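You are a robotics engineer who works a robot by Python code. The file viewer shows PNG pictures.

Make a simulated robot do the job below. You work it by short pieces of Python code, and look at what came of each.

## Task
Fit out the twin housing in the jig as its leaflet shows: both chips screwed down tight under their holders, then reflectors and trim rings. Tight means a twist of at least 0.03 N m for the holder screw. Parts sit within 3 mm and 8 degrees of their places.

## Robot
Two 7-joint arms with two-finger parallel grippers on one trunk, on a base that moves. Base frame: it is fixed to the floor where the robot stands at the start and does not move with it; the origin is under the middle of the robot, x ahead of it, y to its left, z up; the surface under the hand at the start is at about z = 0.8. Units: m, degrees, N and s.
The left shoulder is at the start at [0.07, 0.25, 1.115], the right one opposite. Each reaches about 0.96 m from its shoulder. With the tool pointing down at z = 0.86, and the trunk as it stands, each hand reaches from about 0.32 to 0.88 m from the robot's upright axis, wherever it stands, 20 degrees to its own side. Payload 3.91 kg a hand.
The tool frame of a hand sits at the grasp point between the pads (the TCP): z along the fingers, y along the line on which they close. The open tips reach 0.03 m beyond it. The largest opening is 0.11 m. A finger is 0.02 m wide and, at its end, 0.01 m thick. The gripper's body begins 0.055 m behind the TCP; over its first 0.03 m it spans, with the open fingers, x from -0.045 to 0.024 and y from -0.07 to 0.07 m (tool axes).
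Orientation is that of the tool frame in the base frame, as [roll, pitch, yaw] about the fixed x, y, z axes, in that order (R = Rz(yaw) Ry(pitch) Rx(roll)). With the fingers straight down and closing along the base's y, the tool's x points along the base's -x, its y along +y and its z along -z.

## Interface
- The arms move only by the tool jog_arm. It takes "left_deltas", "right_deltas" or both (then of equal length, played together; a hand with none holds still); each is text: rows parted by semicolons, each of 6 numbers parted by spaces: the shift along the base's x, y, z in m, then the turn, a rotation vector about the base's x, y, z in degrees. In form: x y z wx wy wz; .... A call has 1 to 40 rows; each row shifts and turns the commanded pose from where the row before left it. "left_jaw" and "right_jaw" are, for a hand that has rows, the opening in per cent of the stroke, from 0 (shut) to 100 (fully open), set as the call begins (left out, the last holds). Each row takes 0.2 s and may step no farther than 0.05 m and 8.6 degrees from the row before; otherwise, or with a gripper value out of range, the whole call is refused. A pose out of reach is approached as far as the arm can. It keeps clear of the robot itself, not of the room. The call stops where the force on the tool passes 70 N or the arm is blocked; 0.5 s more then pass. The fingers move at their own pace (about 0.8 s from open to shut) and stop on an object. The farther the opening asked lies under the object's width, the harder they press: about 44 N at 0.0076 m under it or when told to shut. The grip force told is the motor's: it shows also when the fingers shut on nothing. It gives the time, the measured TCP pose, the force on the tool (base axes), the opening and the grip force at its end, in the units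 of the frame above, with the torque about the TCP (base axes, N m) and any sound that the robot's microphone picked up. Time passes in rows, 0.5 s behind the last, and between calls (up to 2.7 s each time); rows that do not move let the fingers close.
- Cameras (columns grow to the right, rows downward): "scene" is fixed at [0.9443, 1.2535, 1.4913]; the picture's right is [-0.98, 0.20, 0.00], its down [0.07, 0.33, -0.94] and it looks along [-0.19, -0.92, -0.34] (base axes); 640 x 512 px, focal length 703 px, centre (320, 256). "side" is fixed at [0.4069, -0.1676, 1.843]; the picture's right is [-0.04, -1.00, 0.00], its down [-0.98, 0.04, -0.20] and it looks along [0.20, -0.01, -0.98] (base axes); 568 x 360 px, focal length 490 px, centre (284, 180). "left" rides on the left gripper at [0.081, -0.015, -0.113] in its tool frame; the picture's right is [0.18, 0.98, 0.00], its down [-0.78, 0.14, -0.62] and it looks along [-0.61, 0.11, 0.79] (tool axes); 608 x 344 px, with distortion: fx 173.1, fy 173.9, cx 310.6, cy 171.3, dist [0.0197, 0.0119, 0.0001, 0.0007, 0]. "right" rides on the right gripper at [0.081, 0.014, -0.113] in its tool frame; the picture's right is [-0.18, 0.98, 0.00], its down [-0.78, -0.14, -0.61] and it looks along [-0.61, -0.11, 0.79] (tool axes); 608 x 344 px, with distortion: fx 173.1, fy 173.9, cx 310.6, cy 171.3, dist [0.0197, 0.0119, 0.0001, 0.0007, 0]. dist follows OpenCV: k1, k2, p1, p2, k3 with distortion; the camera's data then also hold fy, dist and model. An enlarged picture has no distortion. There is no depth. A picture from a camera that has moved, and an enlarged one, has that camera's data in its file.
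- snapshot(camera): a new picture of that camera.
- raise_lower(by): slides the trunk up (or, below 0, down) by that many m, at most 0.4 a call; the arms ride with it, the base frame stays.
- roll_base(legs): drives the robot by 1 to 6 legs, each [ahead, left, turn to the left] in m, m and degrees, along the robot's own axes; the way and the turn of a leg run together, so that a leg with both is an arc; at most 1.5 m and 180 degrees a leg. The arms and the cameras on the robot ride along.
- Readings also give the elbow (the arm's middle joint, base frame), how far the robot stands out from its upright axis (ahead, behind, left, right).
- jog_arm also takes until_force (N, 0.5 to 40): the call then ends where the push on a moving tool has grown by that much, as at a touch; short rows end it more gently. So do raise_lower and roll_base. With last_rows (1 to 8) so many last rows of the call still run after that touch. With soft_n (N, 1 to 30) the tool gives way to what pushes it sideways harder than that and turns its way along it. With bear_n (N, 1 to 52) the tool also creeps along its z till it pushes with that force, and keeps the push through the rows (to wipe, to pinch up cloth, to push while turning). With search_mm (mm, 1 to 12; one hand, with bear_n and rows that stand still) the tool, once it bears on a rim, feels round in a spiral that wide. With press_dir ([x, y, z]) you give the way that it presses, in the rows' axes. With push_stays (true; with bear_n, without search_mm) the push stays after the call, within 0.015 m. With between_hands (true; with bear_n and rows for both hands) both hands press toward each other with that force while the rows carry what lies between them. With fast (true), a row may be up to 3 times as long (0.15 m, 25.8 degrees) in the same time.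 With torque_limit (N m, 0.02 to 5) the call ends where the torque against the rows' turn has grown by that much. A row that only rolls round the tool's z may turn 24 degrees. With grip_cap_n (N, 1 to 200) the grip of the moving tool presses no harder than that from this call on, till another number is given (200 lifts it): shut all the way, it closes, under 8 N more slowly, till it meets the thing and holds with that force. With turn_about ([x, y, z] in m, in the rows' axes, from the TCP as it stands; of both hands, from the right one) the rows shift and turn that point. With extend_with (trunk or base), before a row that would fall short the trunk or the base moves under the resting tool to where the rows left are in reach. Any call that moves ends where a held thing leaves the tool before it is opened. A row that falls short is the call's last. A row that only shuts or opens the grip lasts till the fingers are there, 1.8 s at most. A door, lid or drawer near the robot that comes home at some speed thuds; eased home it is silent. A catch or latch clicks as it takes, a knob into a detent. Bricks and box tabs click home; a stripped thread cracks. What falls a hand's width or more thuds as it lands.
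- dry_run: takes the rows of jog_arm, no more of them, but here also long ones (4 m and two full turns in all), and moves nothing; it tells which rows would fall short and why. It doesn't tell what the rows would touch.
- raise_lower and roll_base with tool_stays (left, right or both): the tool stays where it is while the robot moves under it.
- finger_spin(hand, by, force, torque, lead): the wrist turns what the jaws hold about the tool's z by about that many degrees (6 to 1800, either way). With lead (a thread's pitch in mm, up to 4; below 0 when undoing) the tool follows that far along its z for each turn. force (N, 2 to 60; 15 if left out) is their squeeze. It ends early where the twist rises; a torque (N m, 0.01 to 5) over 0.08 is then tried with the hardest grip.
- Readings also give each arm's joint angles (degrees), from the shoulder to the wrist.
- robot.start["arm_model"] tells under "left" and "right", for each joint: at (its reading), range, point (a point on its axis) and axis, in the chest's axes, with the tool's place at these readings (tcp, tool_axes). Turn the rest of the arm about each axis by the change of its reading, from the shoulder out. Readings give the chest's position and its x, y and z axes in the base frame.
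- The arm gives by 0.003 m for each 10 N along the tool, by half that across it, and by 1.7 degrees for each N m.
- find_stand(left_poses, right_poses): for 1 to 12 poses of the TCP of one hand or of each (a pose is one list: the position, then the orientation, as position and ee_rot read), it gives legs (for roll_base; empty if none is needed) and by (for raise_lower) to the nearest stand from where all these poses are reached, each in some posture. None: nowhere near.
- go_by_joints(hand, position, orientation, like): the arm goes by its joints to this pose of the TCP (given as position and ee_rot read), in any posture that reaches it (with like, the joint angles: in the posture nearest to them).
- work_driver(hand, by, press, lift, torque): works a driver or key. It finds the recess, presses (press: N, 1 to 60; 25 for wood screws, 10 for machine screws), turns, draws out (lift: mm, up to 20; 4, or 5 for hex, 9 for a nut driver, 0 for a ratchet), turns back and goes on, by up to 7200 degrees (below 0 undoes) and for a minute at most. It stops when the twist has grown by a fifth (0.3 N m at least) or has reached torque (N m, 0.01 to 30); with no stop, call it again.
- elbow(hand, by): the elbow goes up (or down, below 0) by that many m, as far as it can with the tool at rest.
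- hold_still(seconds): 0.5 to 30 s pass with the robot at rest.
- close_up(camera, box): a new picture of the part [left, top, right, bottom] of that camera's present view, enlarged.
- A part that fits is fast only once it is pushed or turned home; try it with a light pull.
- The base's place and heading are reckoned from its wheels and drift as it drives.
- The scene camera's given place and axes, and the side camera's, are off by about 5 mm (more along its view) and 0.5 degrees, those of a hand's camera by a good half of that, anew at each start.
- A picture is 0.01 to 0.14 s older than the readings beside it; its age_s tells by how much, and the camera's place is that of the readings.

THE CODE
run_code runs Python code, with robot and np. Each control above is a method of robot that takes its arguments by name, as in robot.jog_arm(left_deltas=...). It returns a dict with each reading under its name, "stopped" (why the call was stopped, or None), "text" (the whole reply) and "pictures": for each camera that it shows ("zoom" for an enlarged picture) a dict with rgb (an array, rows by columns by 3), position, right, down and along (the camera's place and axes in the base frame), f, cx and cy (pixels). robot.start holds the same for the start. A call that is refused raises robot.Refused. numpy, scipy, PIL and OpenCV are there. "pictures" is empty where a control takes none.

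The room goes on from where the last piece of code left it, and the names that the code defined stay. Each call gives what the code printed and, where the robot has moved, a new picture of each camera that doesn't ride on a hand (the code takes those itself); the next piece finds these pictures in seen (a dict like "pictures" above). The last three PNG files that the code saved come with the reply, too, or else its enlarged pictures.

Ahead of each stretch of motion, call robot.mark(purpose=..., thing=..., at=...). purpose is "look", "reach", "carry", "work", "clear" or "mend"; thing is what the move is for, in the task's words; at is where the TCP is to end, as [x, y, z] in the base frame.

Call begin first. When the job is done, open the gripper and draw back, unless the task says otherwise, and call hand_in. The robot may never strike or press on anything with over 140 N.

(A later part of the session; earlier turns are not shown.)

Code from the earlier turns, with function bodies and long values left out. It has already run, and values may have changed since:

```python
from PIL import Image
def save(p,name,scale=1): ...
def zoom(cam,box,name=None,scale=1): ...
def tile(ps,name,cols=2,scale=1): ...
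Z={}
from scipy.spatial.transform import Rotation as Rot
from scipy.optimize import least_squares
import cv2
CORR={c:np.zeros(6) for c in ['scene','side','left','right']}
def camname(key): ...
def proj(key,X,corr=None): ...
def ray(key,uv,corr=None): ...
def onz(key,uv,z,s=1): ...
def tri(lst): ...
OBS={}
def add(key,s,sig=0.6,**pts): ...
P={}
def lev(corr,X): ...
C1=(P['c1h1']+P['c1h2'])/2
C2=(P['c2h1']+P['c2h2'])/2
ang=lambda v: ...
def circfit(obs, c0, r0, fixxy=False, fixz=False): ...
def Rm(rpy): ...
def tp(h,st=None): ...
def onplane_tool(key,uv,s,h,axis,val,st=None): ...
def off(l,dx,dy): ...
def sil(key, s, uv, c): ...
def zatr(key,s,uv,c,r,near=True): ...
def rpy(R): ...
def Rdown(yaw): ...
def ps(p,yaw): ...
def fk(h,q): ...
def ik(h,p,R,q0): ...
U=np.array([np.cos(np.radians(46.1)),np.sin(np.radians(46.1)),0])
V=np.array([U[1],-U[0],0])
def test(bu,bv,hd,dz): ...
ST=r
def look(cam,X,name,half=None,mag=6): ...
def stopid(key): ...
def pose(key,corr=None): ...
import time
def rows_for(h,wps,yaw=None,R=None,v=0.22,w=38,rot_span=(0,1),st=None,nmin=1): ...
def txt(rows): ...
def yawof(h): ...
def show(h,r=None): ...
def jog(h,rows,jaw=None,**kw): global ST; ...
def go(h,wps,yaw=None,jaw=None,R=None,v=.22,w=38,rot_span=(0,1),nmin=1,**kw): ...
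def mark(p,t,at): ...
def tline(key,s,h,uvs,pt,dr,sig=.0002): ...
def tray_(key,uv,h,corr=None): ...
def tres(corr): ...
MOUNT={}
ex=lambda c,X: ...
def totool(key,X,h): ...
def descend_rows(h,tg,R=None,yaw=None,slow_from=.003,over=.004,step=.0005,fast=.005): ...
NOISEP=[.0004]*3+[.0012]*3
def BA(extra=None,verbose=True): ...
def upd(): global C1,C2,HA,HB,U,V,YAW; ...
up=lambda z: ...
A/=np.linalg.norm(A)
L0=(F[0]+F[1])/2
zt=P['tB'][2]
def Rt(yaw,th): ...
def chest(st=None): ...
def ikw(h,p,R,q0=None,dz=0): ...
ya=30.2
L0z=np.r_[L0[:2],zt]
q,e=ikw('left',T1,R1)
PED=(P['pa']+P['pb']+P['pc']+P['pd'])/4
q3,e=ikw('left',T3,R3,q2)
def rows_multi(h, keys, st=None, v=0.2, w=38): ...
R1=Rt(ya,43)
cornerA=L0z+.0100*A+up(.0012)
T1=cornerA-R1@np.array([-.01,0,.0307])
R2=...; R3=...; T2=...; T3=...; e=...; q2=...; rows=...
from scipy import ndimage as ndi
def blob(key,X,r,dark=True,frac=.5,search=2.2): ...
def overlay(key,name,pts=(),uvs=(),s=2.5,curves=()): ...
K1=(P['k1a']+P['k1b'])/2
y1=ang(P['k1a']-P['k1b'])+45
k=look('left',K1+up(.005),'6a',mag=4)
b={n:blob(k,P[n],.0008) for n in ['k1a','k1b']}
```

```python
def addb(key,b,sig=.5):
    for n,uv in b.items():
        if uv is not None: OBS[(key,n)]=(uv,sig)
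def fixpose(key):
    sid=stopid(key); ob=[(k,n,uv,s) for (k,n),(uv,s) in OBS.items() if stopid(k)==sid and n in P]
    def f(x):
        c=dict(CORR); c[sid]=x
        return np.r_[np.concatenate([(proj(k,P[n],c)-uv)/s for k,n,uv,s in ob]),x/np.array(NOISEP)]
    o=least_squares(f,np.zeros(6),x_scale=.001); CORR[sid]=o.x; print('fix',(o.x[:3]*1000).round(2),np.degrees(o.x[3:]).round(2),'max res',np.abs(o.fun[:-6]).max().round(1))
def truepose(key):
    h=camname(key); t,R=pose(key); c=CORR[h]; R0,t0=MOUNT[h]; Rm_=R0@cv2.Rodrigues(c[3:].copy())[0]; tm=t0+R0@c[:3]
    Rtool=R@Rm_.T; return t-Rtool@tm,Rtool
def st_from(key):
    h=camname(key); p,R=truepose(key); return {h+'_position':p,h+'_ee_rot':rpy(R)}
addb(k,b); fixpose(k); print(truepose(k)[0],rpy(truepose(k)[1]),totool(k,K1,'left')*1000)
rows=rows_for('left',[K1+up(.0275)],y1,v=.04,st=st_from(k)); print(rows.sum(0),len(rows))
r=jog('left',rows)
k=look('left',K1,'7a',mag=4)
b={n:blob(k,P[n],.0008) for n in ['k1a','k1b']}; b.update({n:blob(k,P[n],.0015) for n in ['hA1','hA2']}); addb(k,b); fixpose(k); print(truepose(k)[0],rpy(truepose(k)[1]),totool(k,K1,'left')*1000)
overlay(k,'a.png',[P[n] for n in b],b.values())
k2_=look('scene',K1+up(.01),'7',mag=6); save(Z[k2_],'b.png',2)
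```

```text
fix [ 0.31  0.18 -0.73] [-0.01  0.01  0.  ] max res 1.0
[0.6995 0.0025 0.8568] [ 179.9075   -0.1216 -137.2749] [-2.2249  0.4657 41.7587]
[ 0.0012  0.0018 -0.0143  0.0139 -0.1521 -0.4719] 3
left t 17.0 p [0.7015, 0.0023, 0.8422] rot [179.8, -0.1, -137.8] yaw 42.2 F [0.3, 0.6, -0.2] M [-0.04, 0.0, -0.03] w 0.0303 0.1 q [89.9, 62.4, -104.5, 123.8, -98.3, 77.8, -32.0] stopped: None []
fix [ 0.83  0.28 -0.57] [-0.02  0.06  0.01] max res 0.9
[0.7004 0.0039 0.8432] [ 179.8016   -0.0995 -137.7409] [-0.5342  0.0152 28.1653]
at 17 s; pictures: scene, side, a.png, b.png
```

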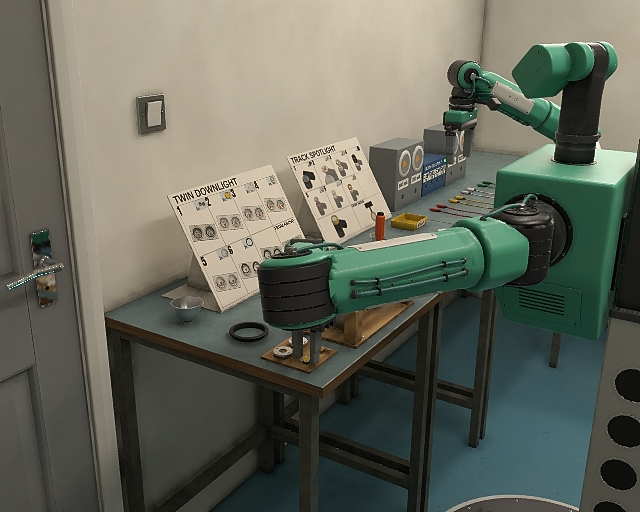

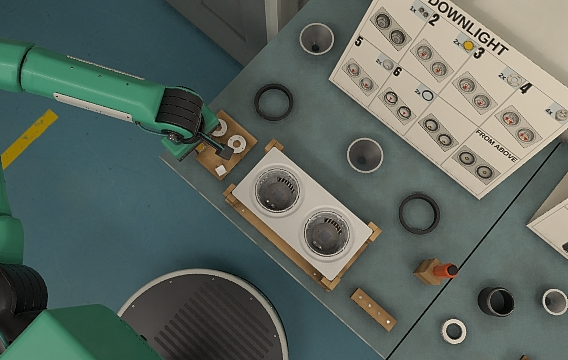

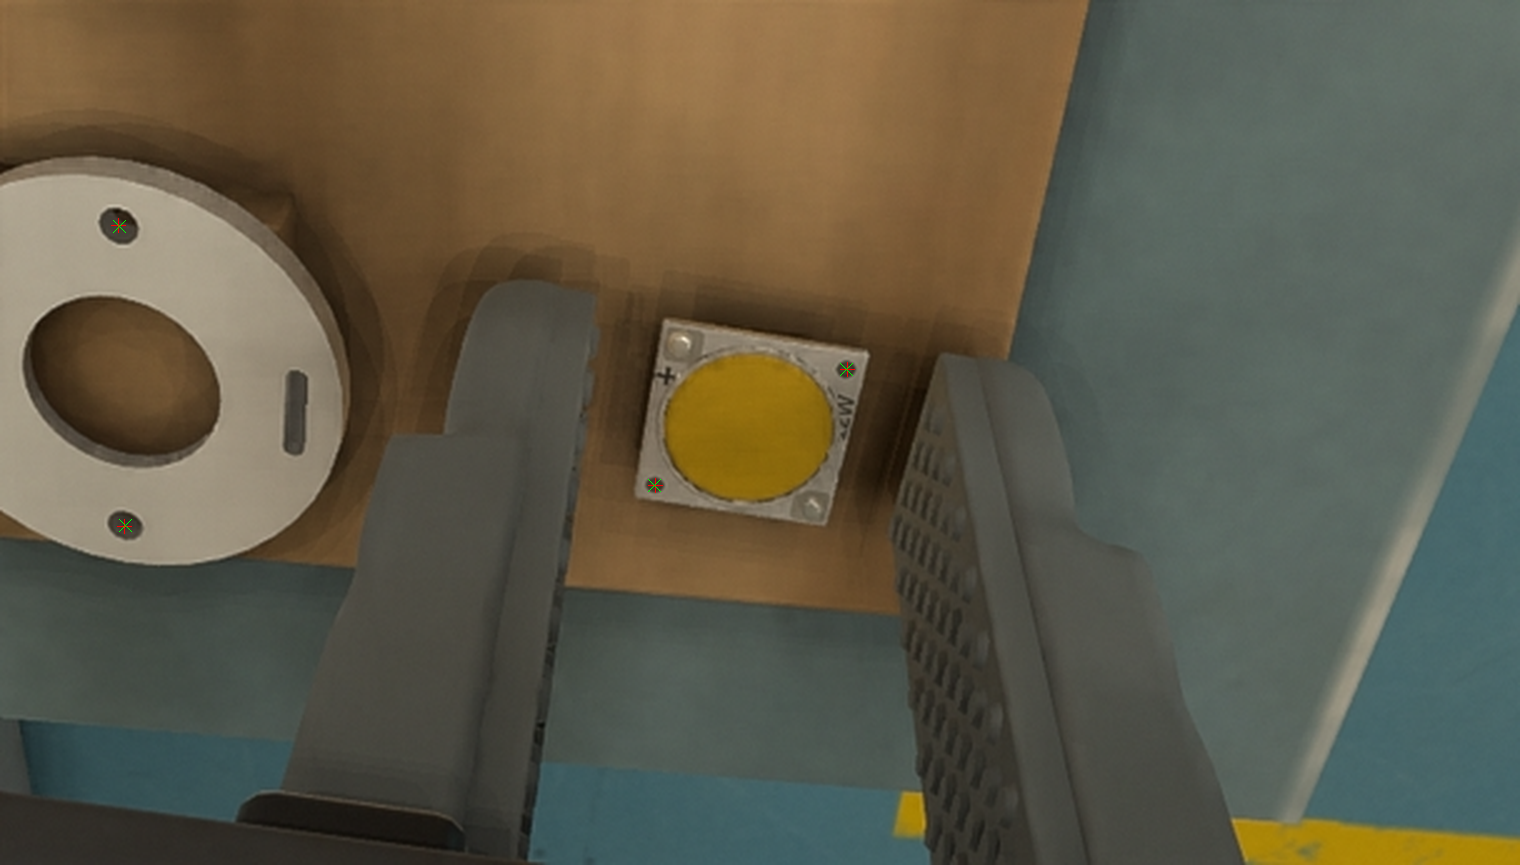

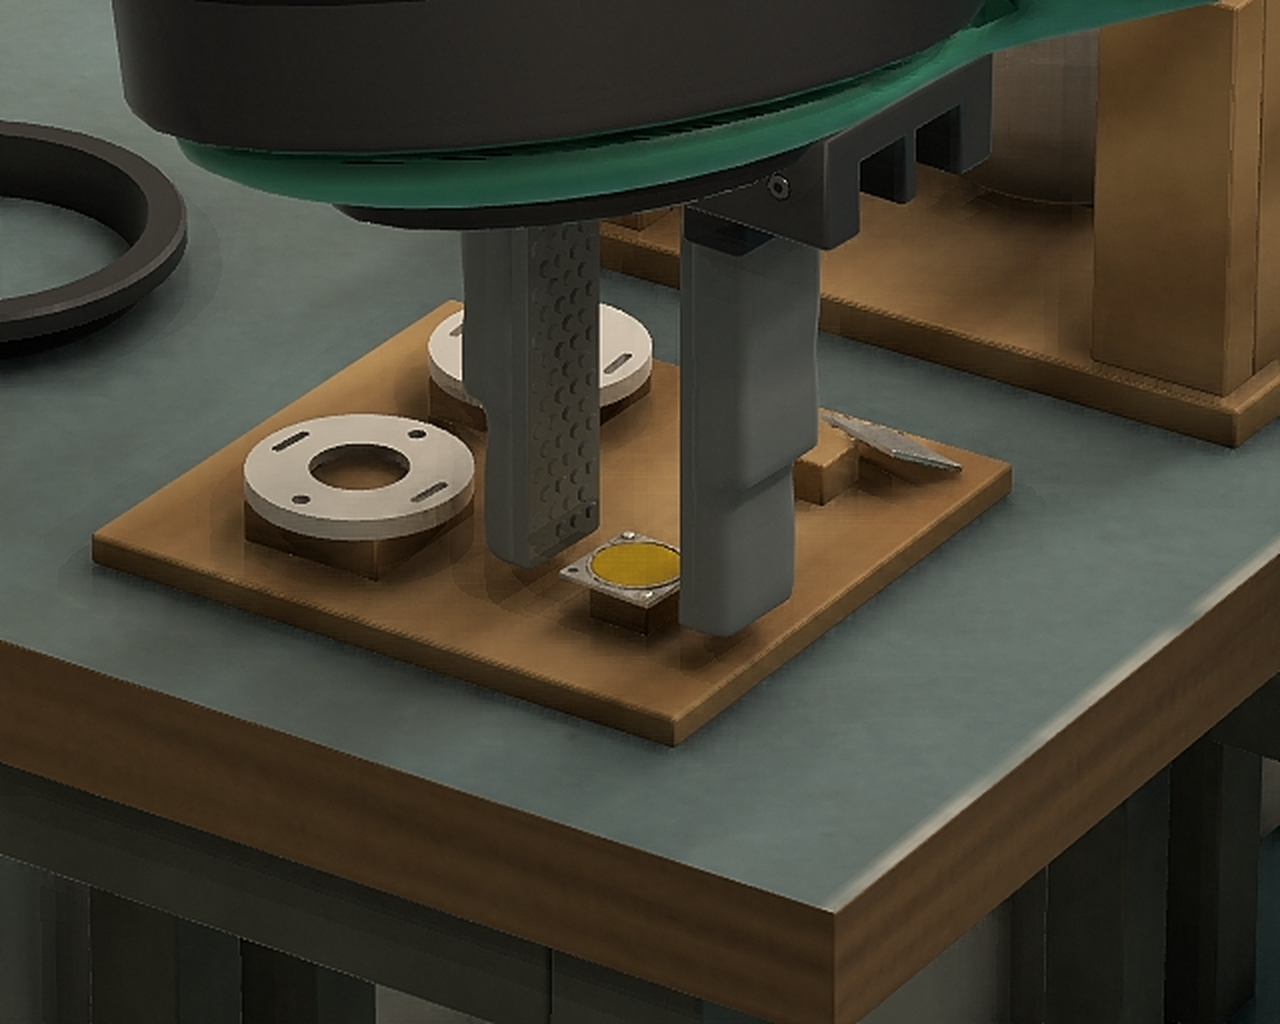

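```python
rows=np.zeros((6,6)); rows[0,:3]=[.0002,.0003,-.0012]
r=jog('left',rows,jaw=0,grip_cap_n=12)
k=look('left',K1,'8a',mag=4)
b={n:blob(k,P[n],.0015) for n in ['hA1','hA2']}; addb(k,b); fixpose(k); print(truepose(k)[0],rpy(truepose(k)[1]),totool(k,K1,'left')*1000)
overlay(k,'a.png',[P[n] for n in ['k1a','k1b','hA1','hA2']],b.values())
```

```text
left t 18.3 p [0.7003, 0.005, 0.8425] rot [179.9, 0.1, -137.8] yaw 42.2 F [-0.5, 1.0, 1.9] M [0.07, 0.02, -0.02] w 0.0183 11.6 q [89.9, 62.1, -105.3, 123.7, -98.9, 77.4, -31.8] stopped: None []
fix [-0.05  0.13 -0.16] [-0.02 -0.01 -0.  ] max res 0.8
[0.7005 0.004  0.8421] [ 179.881     0.2211 -137.662 ] [-0.1763  0.0555 27.0823]
at 18 s; pictures: scene, side, a.png
```

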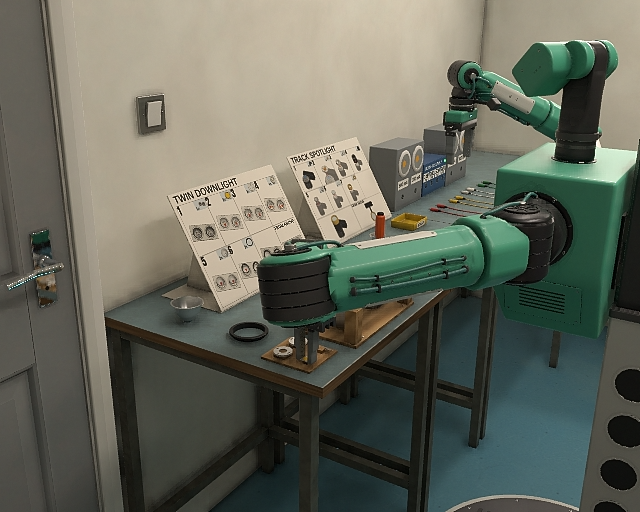

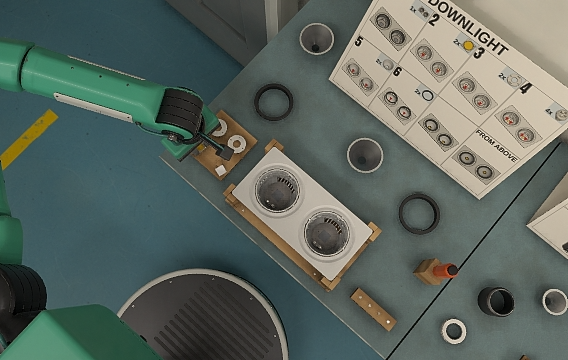

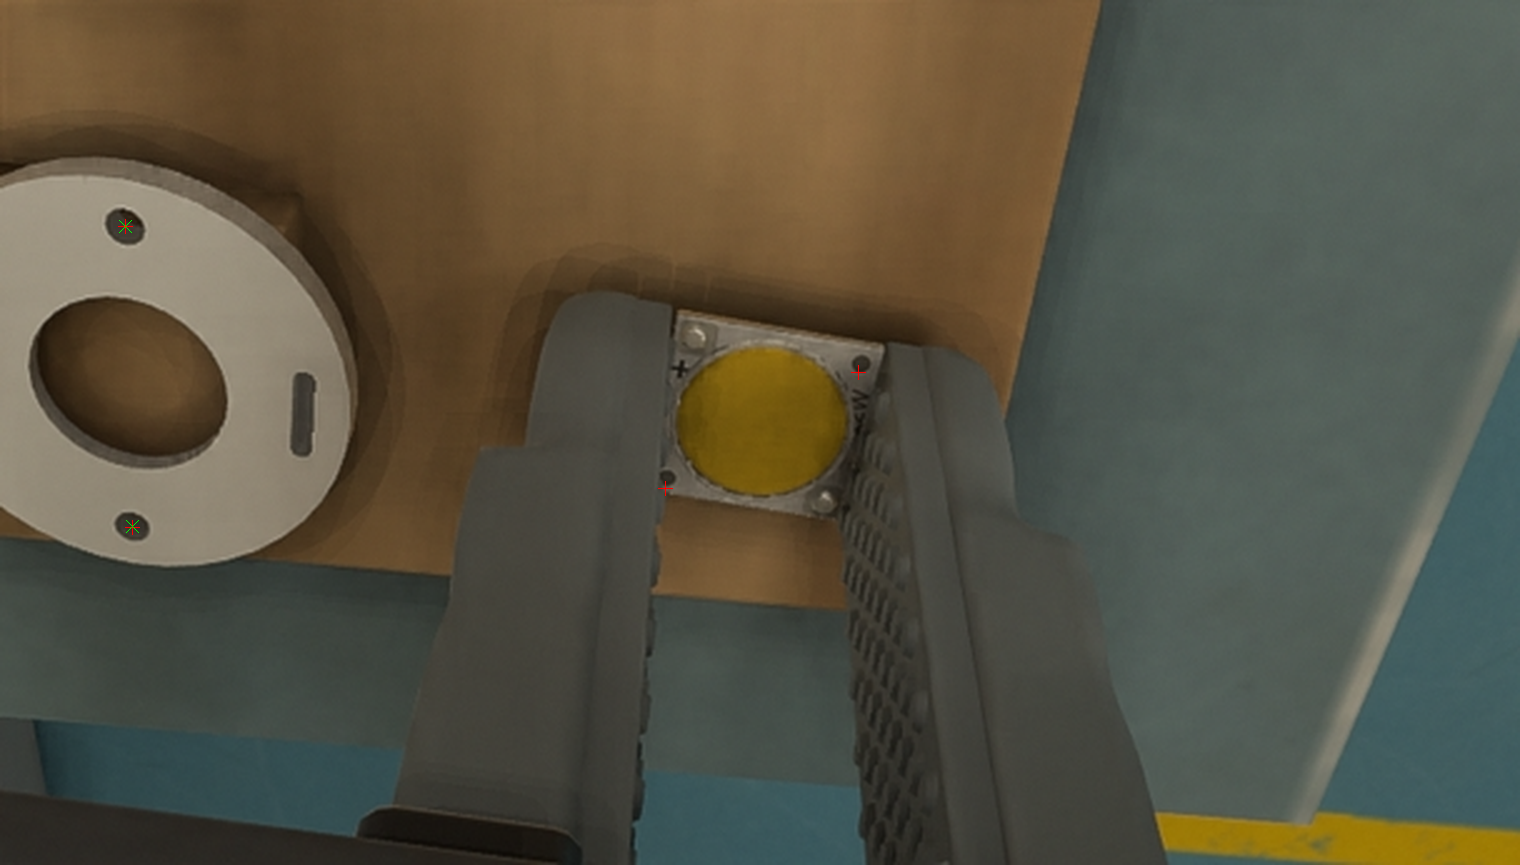

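```python
k2_=look('scene',K1+up(.01),'8',mag=6)
a_=overlay('scene_7',None,[P['k1a'],P['k1b']],s=6); b_=overlay('scene_8',None,[P['k1a'],P['k1b']],s=6)
u,v=(proj('scene_8',K1)*6).astype(int)
tile([a_[v-400:v+350,u-500:u+500],b_[v-400:v+350,u-500:u+500]],'a.png',2)
k=look('left',K1,'8b',mag=6); overlay(k,'b.png',[P[n] for n in ['k1a','k1b']])
```

```text
at 18 s; pictures: a.png, b.png
```

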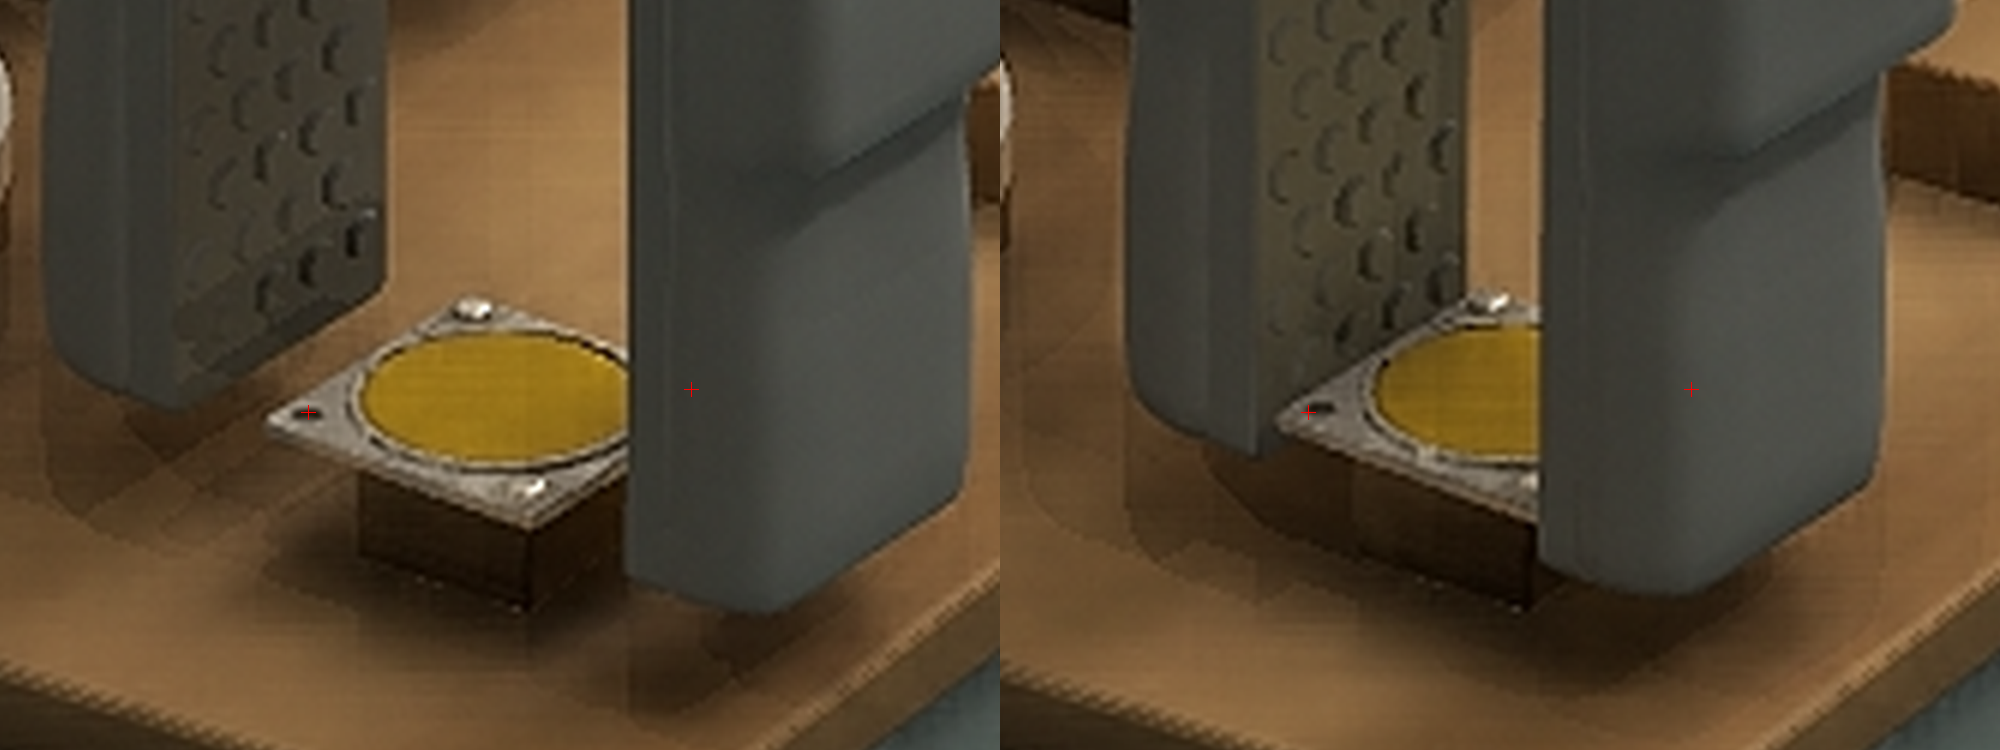

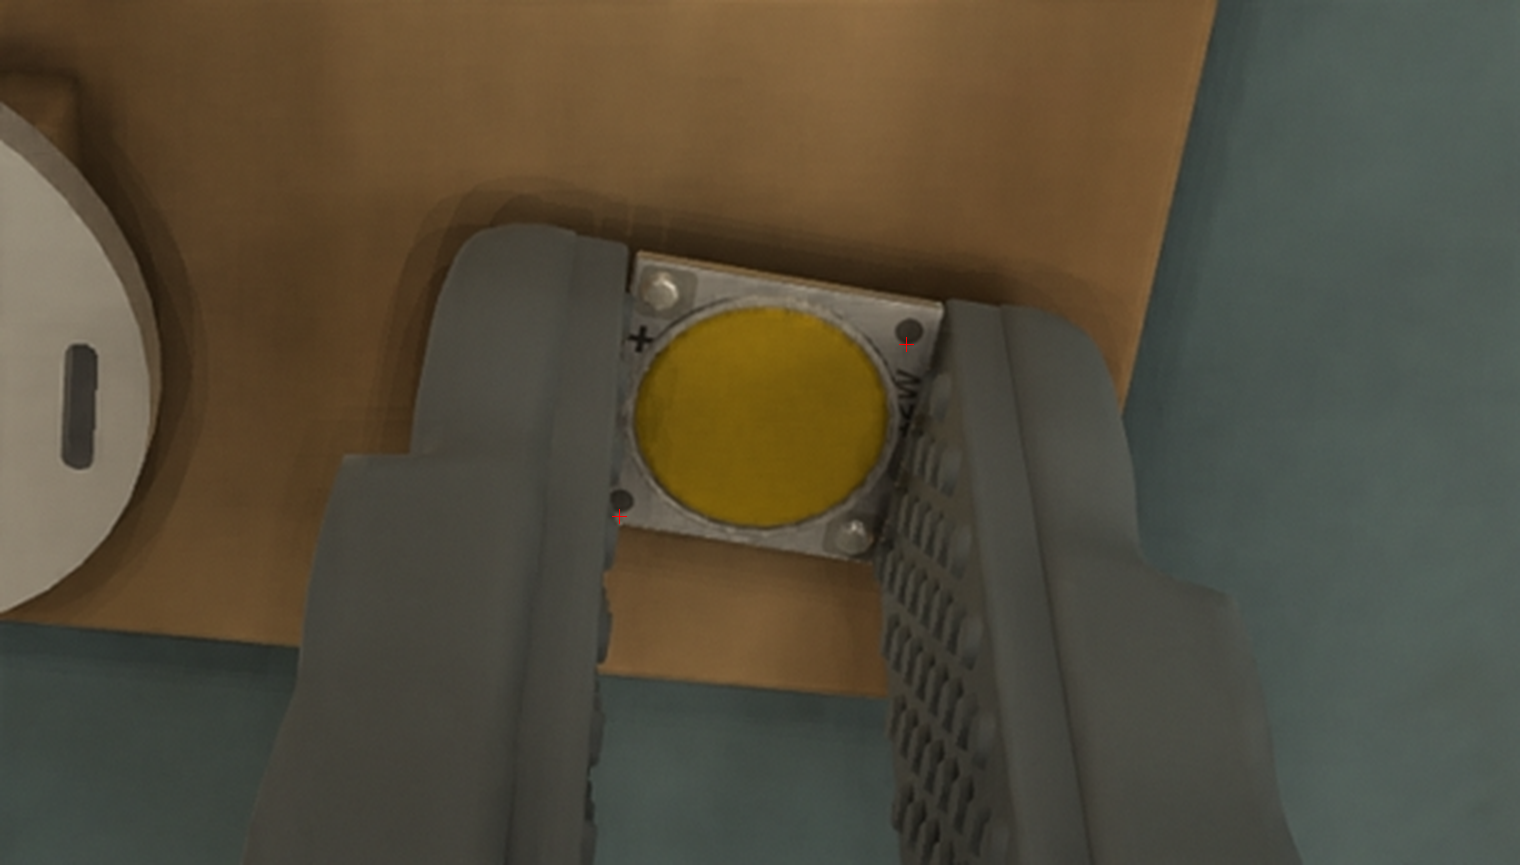

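```python
def ontool(key,uv,z,s=1):
    t,d=tray_(key,np.array(uv)/s,camname(key)); return t+d*(z-t[2])/d[2]
ca,cb=ontool('left_8b',(622,500),.0271,2.5),ontool('left_8b',(909,331),.0271,2.5); print(ca*1000,cb*1000,(ca+cb)*500,np.linalg.norm(ca-cb),ang(cb-ca))
p,R=truepose('left_8a')
mark('carry','chip',C2+up(.031))
rows=rows_for('left',[p+up(.03),p+up(.088)-.045*U,C1+up(.118),C2+up(.112)+.025*U,C2+up(.094)],YAW,v=.13,rot_span=(.15,.9),st=st_from('left_8a')); print(len(rows))
r=jog('left',rows)
k=look('left',C2+up(.02),'9a',mag=4); overlay(k,'a.png',[P[n] for n in ['c2h1','c2h2','c2s1','c2s2']])
```

```text
[-6.5782 -7.6317 27.1   ] [ 8.4343  7.6798 27.1   ] [ 0.9281  0.0241 27.1   ] 0.021443327498557627 45.564806814154636
21
left t 23.1 p [0.499, -0.2535, 0.9205] rot [-179.9, -0.3, -134.0] yaw 46.0 F [-0.3, -0.2, 0.2] M [0.0, 0.0, 0.01] w 0.0183 11.4 q [95.5, 14.0, -96.5, 104.0, -86.5, 83.3, -1.1] stopped: None []
at 23 s; pictures: scene, side, a.png
```

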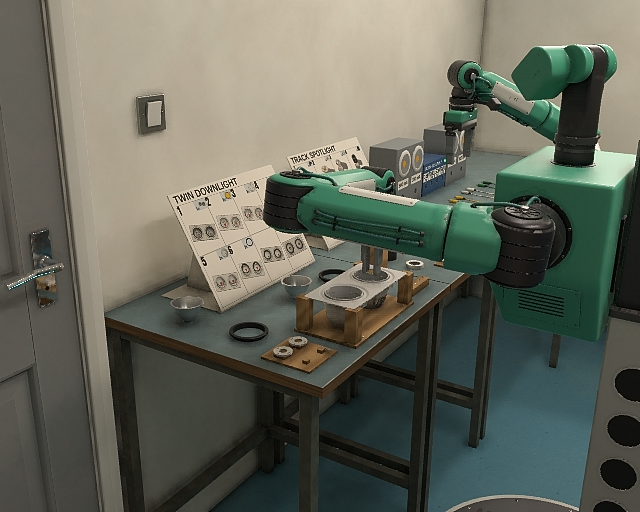

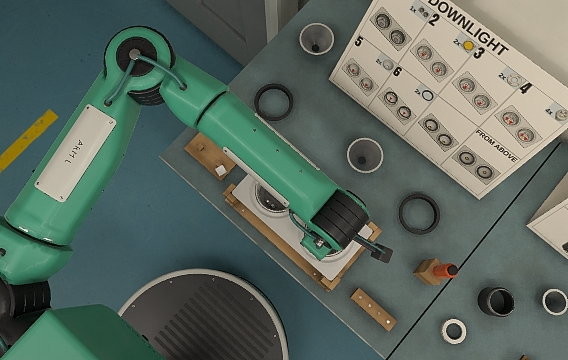

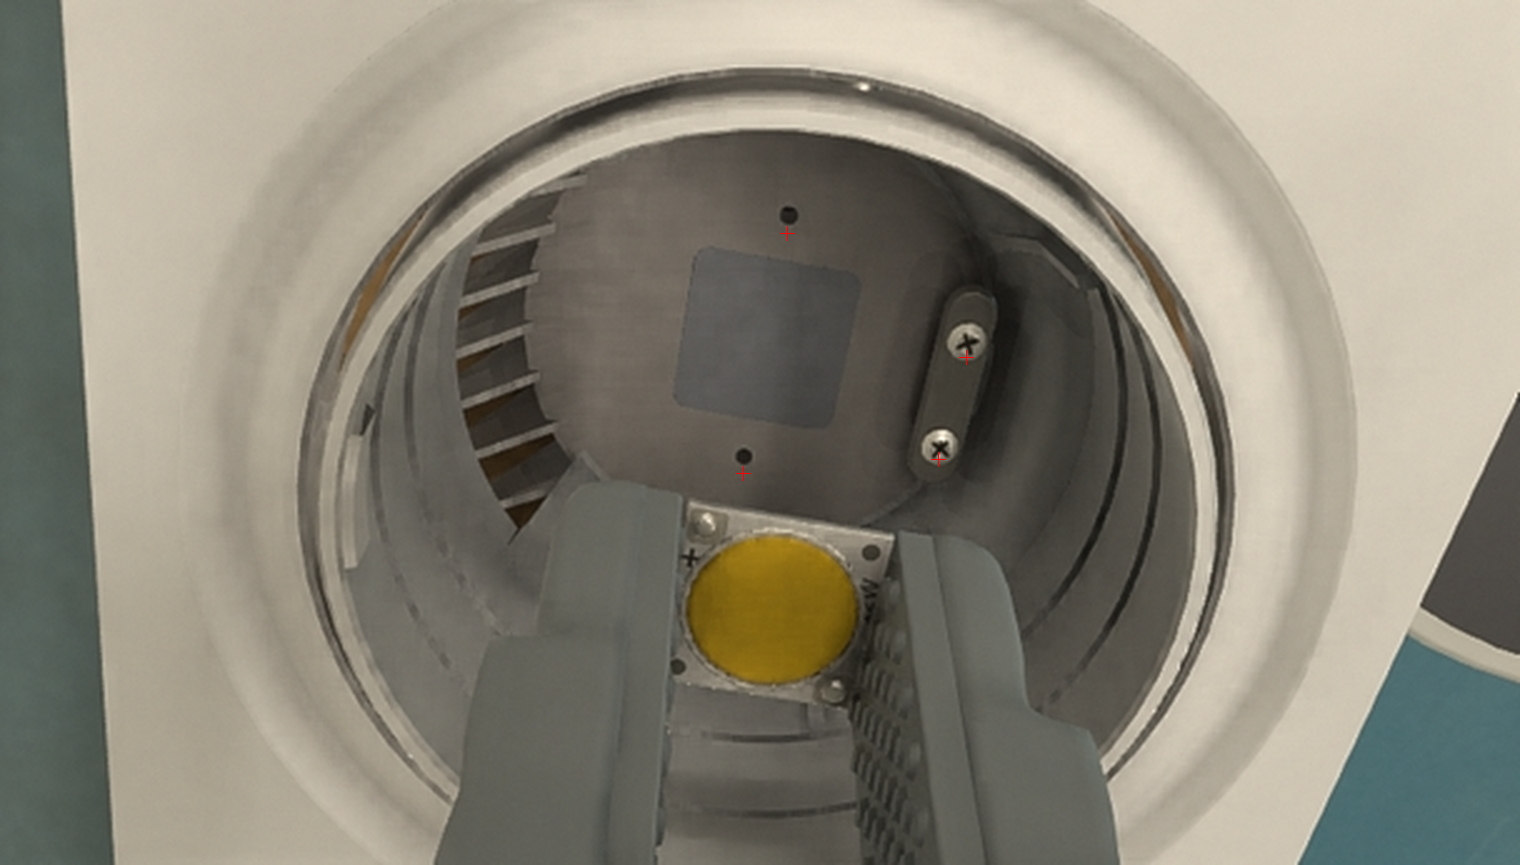

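```python
k='left_9a'
b={n:blob(k,P[n]-.0017*U,.0011) for n in ['c2h1','c2h2']}; print({n:v*2.5 for n,v in b.items()}); addb(k,b)
add(k,2.5,c2s1=(940,447),c2s2=(967,342))
for key in ['side_c1','side_c2','left_c1']:
    b={n:blob(key,P[n],.0011) for n in ['c1h1','c1h2','c2h1','c2h2']}; print(key,{n:(v,OBS[(key,n)][0]) for n,v in b.items() if v is not None and (key,n) in OBS}); addb(key,{n:v for n,v in b.items() if (key,n) in OBS},.4)
k=look('left',C2-.1*U+up(.05),'9b',mag=1.6); overlay(k,'a.png',[P[n] for n in ['q1','q3','q6','s1','s2','s3','s4','db1','db2']])
```

```text
{'c2h1': array([744.1216, 456.7398]), 'c2h2': array([789.2015, 215.4156])}
side_c1 {'c1h1': (array([251.9749, 183.8592]), array([252.    , 183.3333])), 'c1h2': (array([317.9333, 241.4292]), array([318., 241.]))}
side_c2 {'c2h1': (array([231.1046, 169.7042]), array([231.    , 169.3333])), 'c2h2': (array([299.8581, 229.4108]), array([299.6667, 229.    ]))}
left_c1 {'c1h1': (array([465.8778, 189.2063]), array([465.6, 188.8])), 'c1h2': (array([381.0356,  88.5617]), array([380.8,  88.4]))}
at 23 s; pictures: a.png
```

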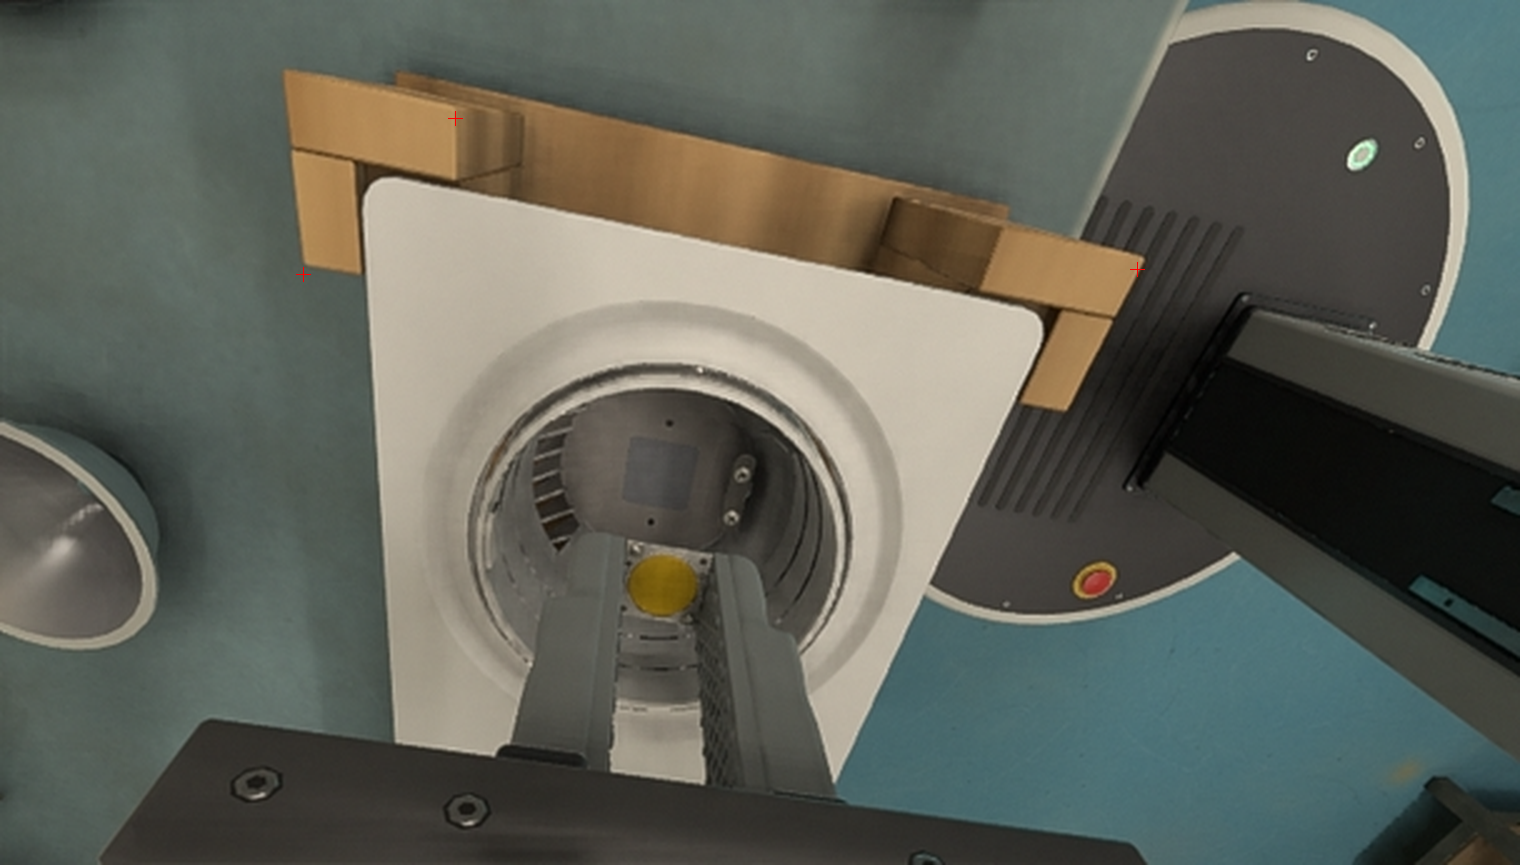

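```python
add('left_9b',2.5,sig=1,q1=(304,264),q3=(455,107),q6=(1145,258),q2=(361,274),q4=(456,180))
def lev(corr,X):
    r=[]
    for g in (['hA1','hA2','hB1','hB2'],['tL','tR','tT','tB'],['c1h1','c1h2','c2h1','c2h2'],['q1','q3','q5'],['s1','s2','s3','s4']):
        z=np.array([X[n][2] for n in g]); r+=list((z-z.mean())/0.0002)
    d=np.array([np.linalg.norm(X[a+'1']-X[a+'2']) for a in('hA','hB','c1h','c2h')]); r+=list((d-d.mean())/.00005)
    return np.array(r)
t0=time.time(); s=BA(ex); upd(); print(time.time()-t0)
for n in ['c2h1','c2h2','c2s1','c2s2','q1','q3','hA1','k1a','tB']: print(n,P[n],np.round([(P[n]-C2)@U*1000,(P[n]-C2)@V*1000,(P[n]-C2)[2]*1000],1))
k='left_9a'; print(truepose(k)[0],rpy(truepose(k)[1]),totool(k,C2,'left')*1000)
ca,cb=ontool(k,(678,666),.0271,2.5),ontool(k,(871,552),.0271,2.5); print((ca+cb)*500,np.linalg.norm(ca-cb),ang(cb-ca))
print('rim',circfit([('left_9a',2.5,[(770,128),(1196,500),(339,490),(560,170),(1000,197),(1120,760)]),('side_c2',3,[(468,555),(1216,555),(842,180),(842,929)])],C2+up(.058),.041))
zc=P['c2s1'][2]-.002
for uv in [(948,305),(919,455),(997,310),(960,465)]: x=onz(k,uv,zc,2.5)-C2; print('clamp',x@U*1000,x@V*1000)
for uv in [(700,250),(858,275),(828,425),(676,400),(770,255),(848,345),(750,418),(683,325)]: x=onz(k,uv,C2[2],2.5)-C2; print('pad',x@U*1000,x@V*1000)
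```

```text
scene [ 2.1   1.66 12.28] [ 0.273  0.567 -0.457]
side [1.4  1.69 3.6 ] [-0.046 -0.041  0.189]
left [-2.24  1.58 -1.16] [-0.057 -0.125 -0.106]
right [ 0.46  0.41 -5.6 ] [ 0.477  0.014 -0.047]
E [4.74 1.81 0.19] [-0.036  0.021  0.419]
left [ 0.7   0.11 -0.26] [-0.014  0.048  0.006]
left [-0.1   0.01 -0.08] [-0.007 -0.011 -0.002]
left [-0.16  0.85  0.22] [-0.064 -0.022  0.002]
C1 [ 0.5857 -0.16    0.826 ] C2 [ 0.4968 -0.2534  0.8259] yaw 46.41512474398509
16.909746170043945
c2h1 [ 0.5075 -0.2422  0.8259] [15.5 -0.  -0. ]
c2h2 [ 0.4862 -0.2647  0.8259] [-15.5   0.    0. ]
c2s1 [ 0.4848 -0.2325  0.8325] [  6.9 -23.1   6.6]
c2s2 [ 0.4755 -0.2423  0.8325] [ -6.7 -23.1   6.6]
q1 [ 0.5174 -0.3414  0.8831] [-49.6  75.5  57.2]
q3 [ 0.4786 -0.3426  0.8829] [-77.2  48.2  57. ]
hA1 [ 0.7535 -0.0248  0.8173] [342.6  28.3  -8.6]
k1a [0.7116 0.0036 0.8149] [334.3 -21.7 -11. ]
tB [ 0.626  -0.0386  0.8049] [244.6 -54.6 -21. ]
[ 0.4969 -0.253   0.9196] [-179.8161   -0.2441 -133.9568] [-0.0189  0.0286 93.7349]
[ 0.8538  0.1068 27.1   ] 0.02149071845053713 45.48315857043138
rim (array([ 0.4967, -0.2538,  0.8863]), np.float64(0.04087441785779809), np.float64(1.901936273308096))
clamp -9.97951178831914 -20.1786421271657
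clamp 9.269120384212563 -21.204899689904643
clamp -10.397616534025708 -26.058441029250474
clamp 9.693736274895983 -26.598029924831273
pad -9.771109792086273 9.707295686522853
pad -10.089568748572677 -9.454603042447777
pad 9.306953142660841 -9.719587849678856
pad 9.342635271297128 9.769479964335725
pad -10.625699212804946 1.3871531066760587
pad -1.386683083183989 -10.059846780264767
pad 10.094080312395487 0.18999132472698632
pad -0.36750025625133825 10.340278526721317
at 23 s; pictures: none, as the robot has not moved
```

```python
held=np.array([.00085,.0001,0]); Tg=C2-Rdown(YAW)@held+up(.0307+.0015)
rows=rows_for('left',[Tg+up(.03),Tg],YAW,v=.06,rot_span=(0,.5),st=st_from('left_9a')); print(rows.sum(0),len(rows))
r=jog('left',rows)
k=look('left',C2+up(.02),'10a',mag=4); overlay(k,'a.png',[P[n] for n in ['c2h1','c2h2','c2s1','c2s2']])
```

```text
[ 0.0006  0.0001 -0.0615  0.3034 -0.036   0.3715] 7
left t 25.5 p [0.4974, -0.2523, 0.86] rot [179.9, 0.1, -133.5] yaw 46.5 F [0.5, -0.3, 0.4] M [0.05, -0.02, -0.02] w 0.0183 11.5 q [90.7, 13.3, -100.5, 102.9, -91.8, 79.9, -0.3] stopped: None []
at 26 s; pictures: scene, side, a.png
```

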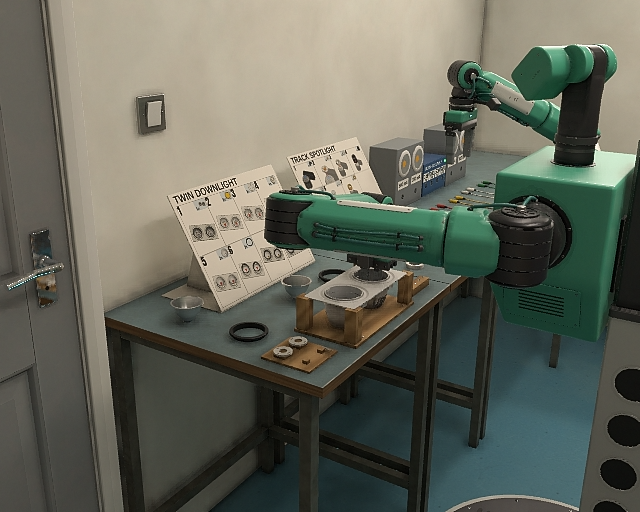

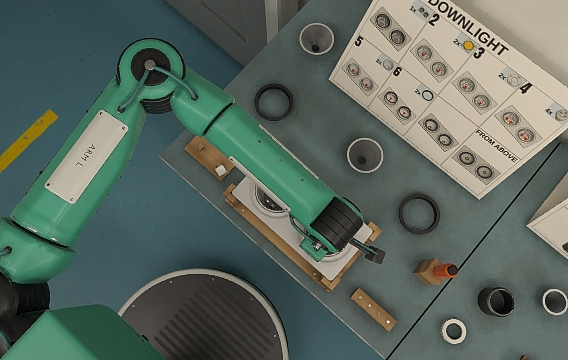

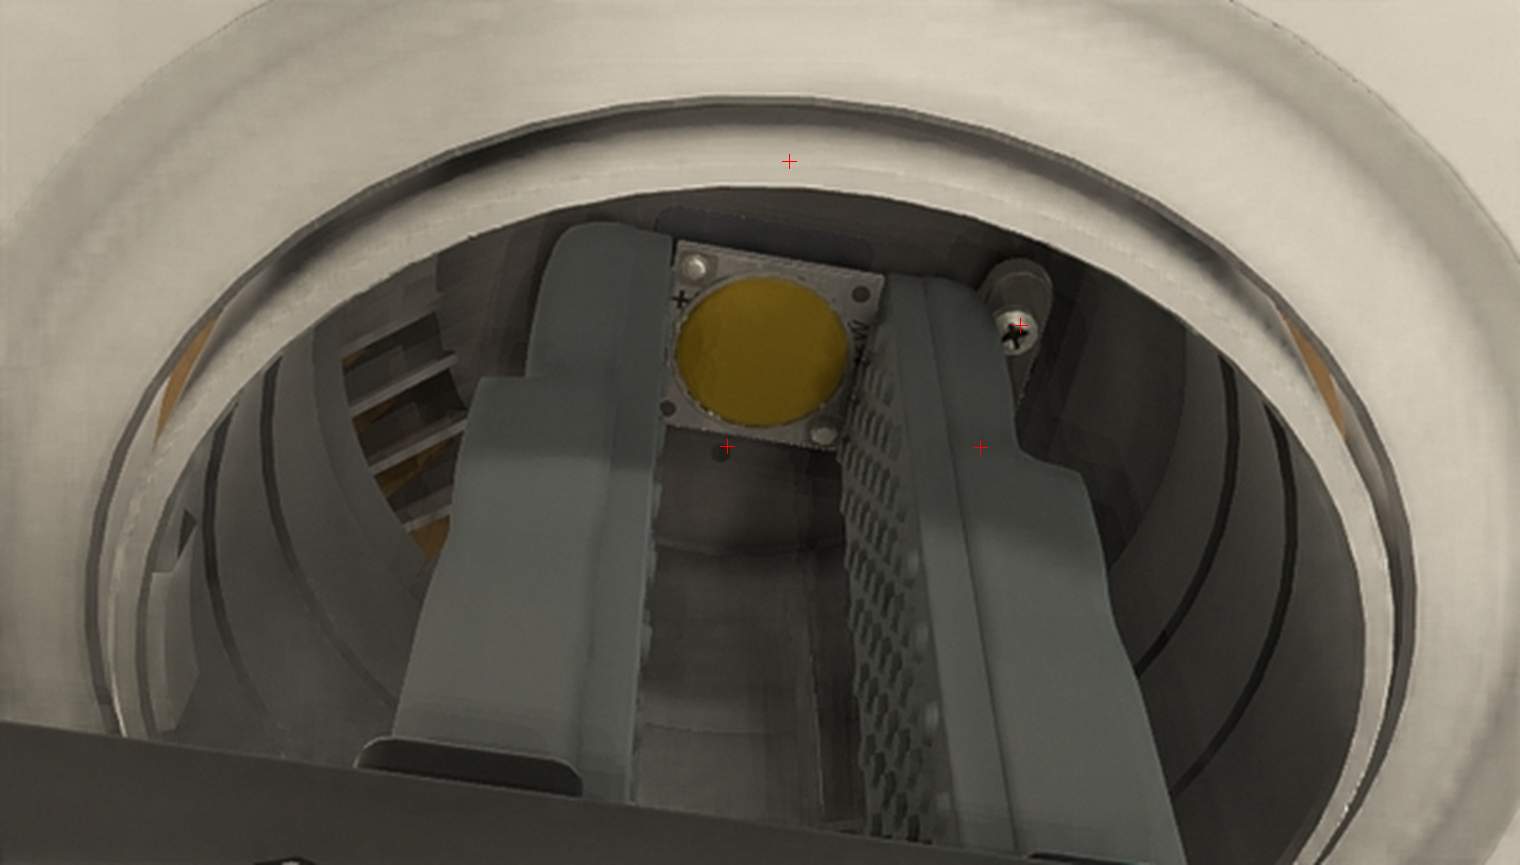

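```python
def edges(key,c,r,sign=1,win=6,n=120,th=None,ming=6,ax=None):
    """points on the edge near the projected horizontal circle; sign=+1: brighter outside"""
    g=ndi.gaussian_filter(Z[key]['rgb'].astype(float).mean(2),.7); H_,W_=g.shape; out=[]
    for a in (np.linspace(0,2*np.pi,n,endpoint=False) if th is None else np.radians(th)):
        e=np.array([np.cos(a),np.sin(a),0]); tg_=np.array([-e[1],e[0],0]); q0=proj(key,c+r*e); tt=proj(key,c+r*e+1e-4*tg_)-q0; nn=np.array([tt[1],-tt[0]]); nn/=np.linalg.norm(nn)
        if nn@(proj(key,c+(r+1e-4)*e)-q0)<0: nn=-nn
        if not(win+2<q0[0]<W_-win-2 and win+2<q0[1]<H_-win-2): continue
        ss=np.arange(-win,win+.01,.25); pts=q0+ss[:,None]*nn; v=ndi.map_coordinates(g,[pts[:,1]-.5,pts[:,0]-.5],order=3,prefilter=False); dv=np.gradient(v,.25)*sign; i=np.argmax(dv)
        if dv[i]<ming or i in(0,len(ss)-1): continue
        d_=.5*(dv[i-1]-dv[i+1])/(dv[i-1]-2*dv[i]+dv[i+1]+1e-9); out.append(q0+(ss[i]+.25*d_)*nn)
    return np.array(out)
def rays(key,uvs,corr=None):
    p=Z[key]; t,R=pose(key,corr); d=np.c_[(uvs[:,0]-p['cx'])/p['f'],(uvs[:,1]-p['cy'])/p['f'],np.ones(len(uvs))]@R.T; return t,d
def circres(key,uvs,c,r,corr=None):
    t,d=rays(key,uvs,corr); k=(c[2]-t[2])/d[:,2]; X=t+k[:,None]*d
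    return (np.linalg.norm(X[:,:2]-c[:2],axis=1)-r)*Z[key]['f']/k   # ~pixels
add('left_10a',2.5,c2h1=(721,453),c2s2=(1016,333)); fixpose('left_10a')
RIM=[.0590,.0409]
th_=YAW+np.r_[np.arange(80,281,4)]
E9=edges('left_9a',C2+up(RIM[0]),RIM[1],th=th_); E10=edges('left_10a',C2+up(RIM[0]),RIM[1],th=th_,win=8); Es=edges('side_c2',C2+up(RIM[0]),RIM[1],win=3); Es1=edges('side_c1',C1+up(RIM[0]),RIM[1],win=3)
def f(x):
    c=dict(CORR); c[stopid('left_9a')]=x[2:8]; c[stopid('left_10a')]=x[8:14]; r=[x[2:8]/NOISEP,x[8:14]/NOISEP]
    for k,E in(('left_9a',E9),('left_10a',E10),('side_c2',Es)): r.append(circres(k,E,C2+up(x[0]),x[1],c)/1.5)
    for (k,n),(uv,s) in OBS.items():
        if k in('left_9a','left_9b','left_10a') and n in P: r.append((proj(k,P[n],c)-uv)/s)
    return np.concatenate(r)
o=least_squares(f,np.r_[RIM,CORR[stopid('left_9a')],CORR[stopid('left_10a')]],x_scale=.001,loss='soft_l1',f_scale=.5); print(o.x*1000,np.median(np.abs(o.fun)))
RIM=o.x[:2]; CORR[stopid('left_9a')]=o.x[2:8]; CORR[stopid('left_10a')]=o.x[8:14]
circ=lambda c,r,n=200:c+r*np.c_[np.cos(np.linspace(0,2*np.pi,n)),np.sin(np.linspace(0,2*np.pi,n)),np.zeros(n)]
for k in('left_9a','left_10a'): print(truepose(k)[0],rpy(truepose(k)[1]),totool(k,C2,'left')*1000)
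overlay('left_10a','a.png',[P[n] for n in ['c2h1','c2h2','c2s1','c2s2']],E10,curves=[circ(C2+up(RIM[0]),RIM[1])])
```

```text
fix [ 0.39 -0.53  0.07] [ 0.04  0.04 -0.01] max res 1.2
[58.9442 40.9068  0.1749  0.956   0.6582 -0.364  -0.786  -1.7886  0.9455 -0.5142  0.6382  0.9396 -0.324  -0.6629] 0.24453089925380872
[ 0.4968 -0.2526  0.9193] [-179.7272   -0.2727 -133.889 ] [ 0.1515 -0.1328 93.3906]
[ 0.4967 -0.2517  0.8582] [ 179.9944    0.1787 -133.3375] [ 1.2616 -1.3006 32.3149]
at 26 s; pictures: a.png
```

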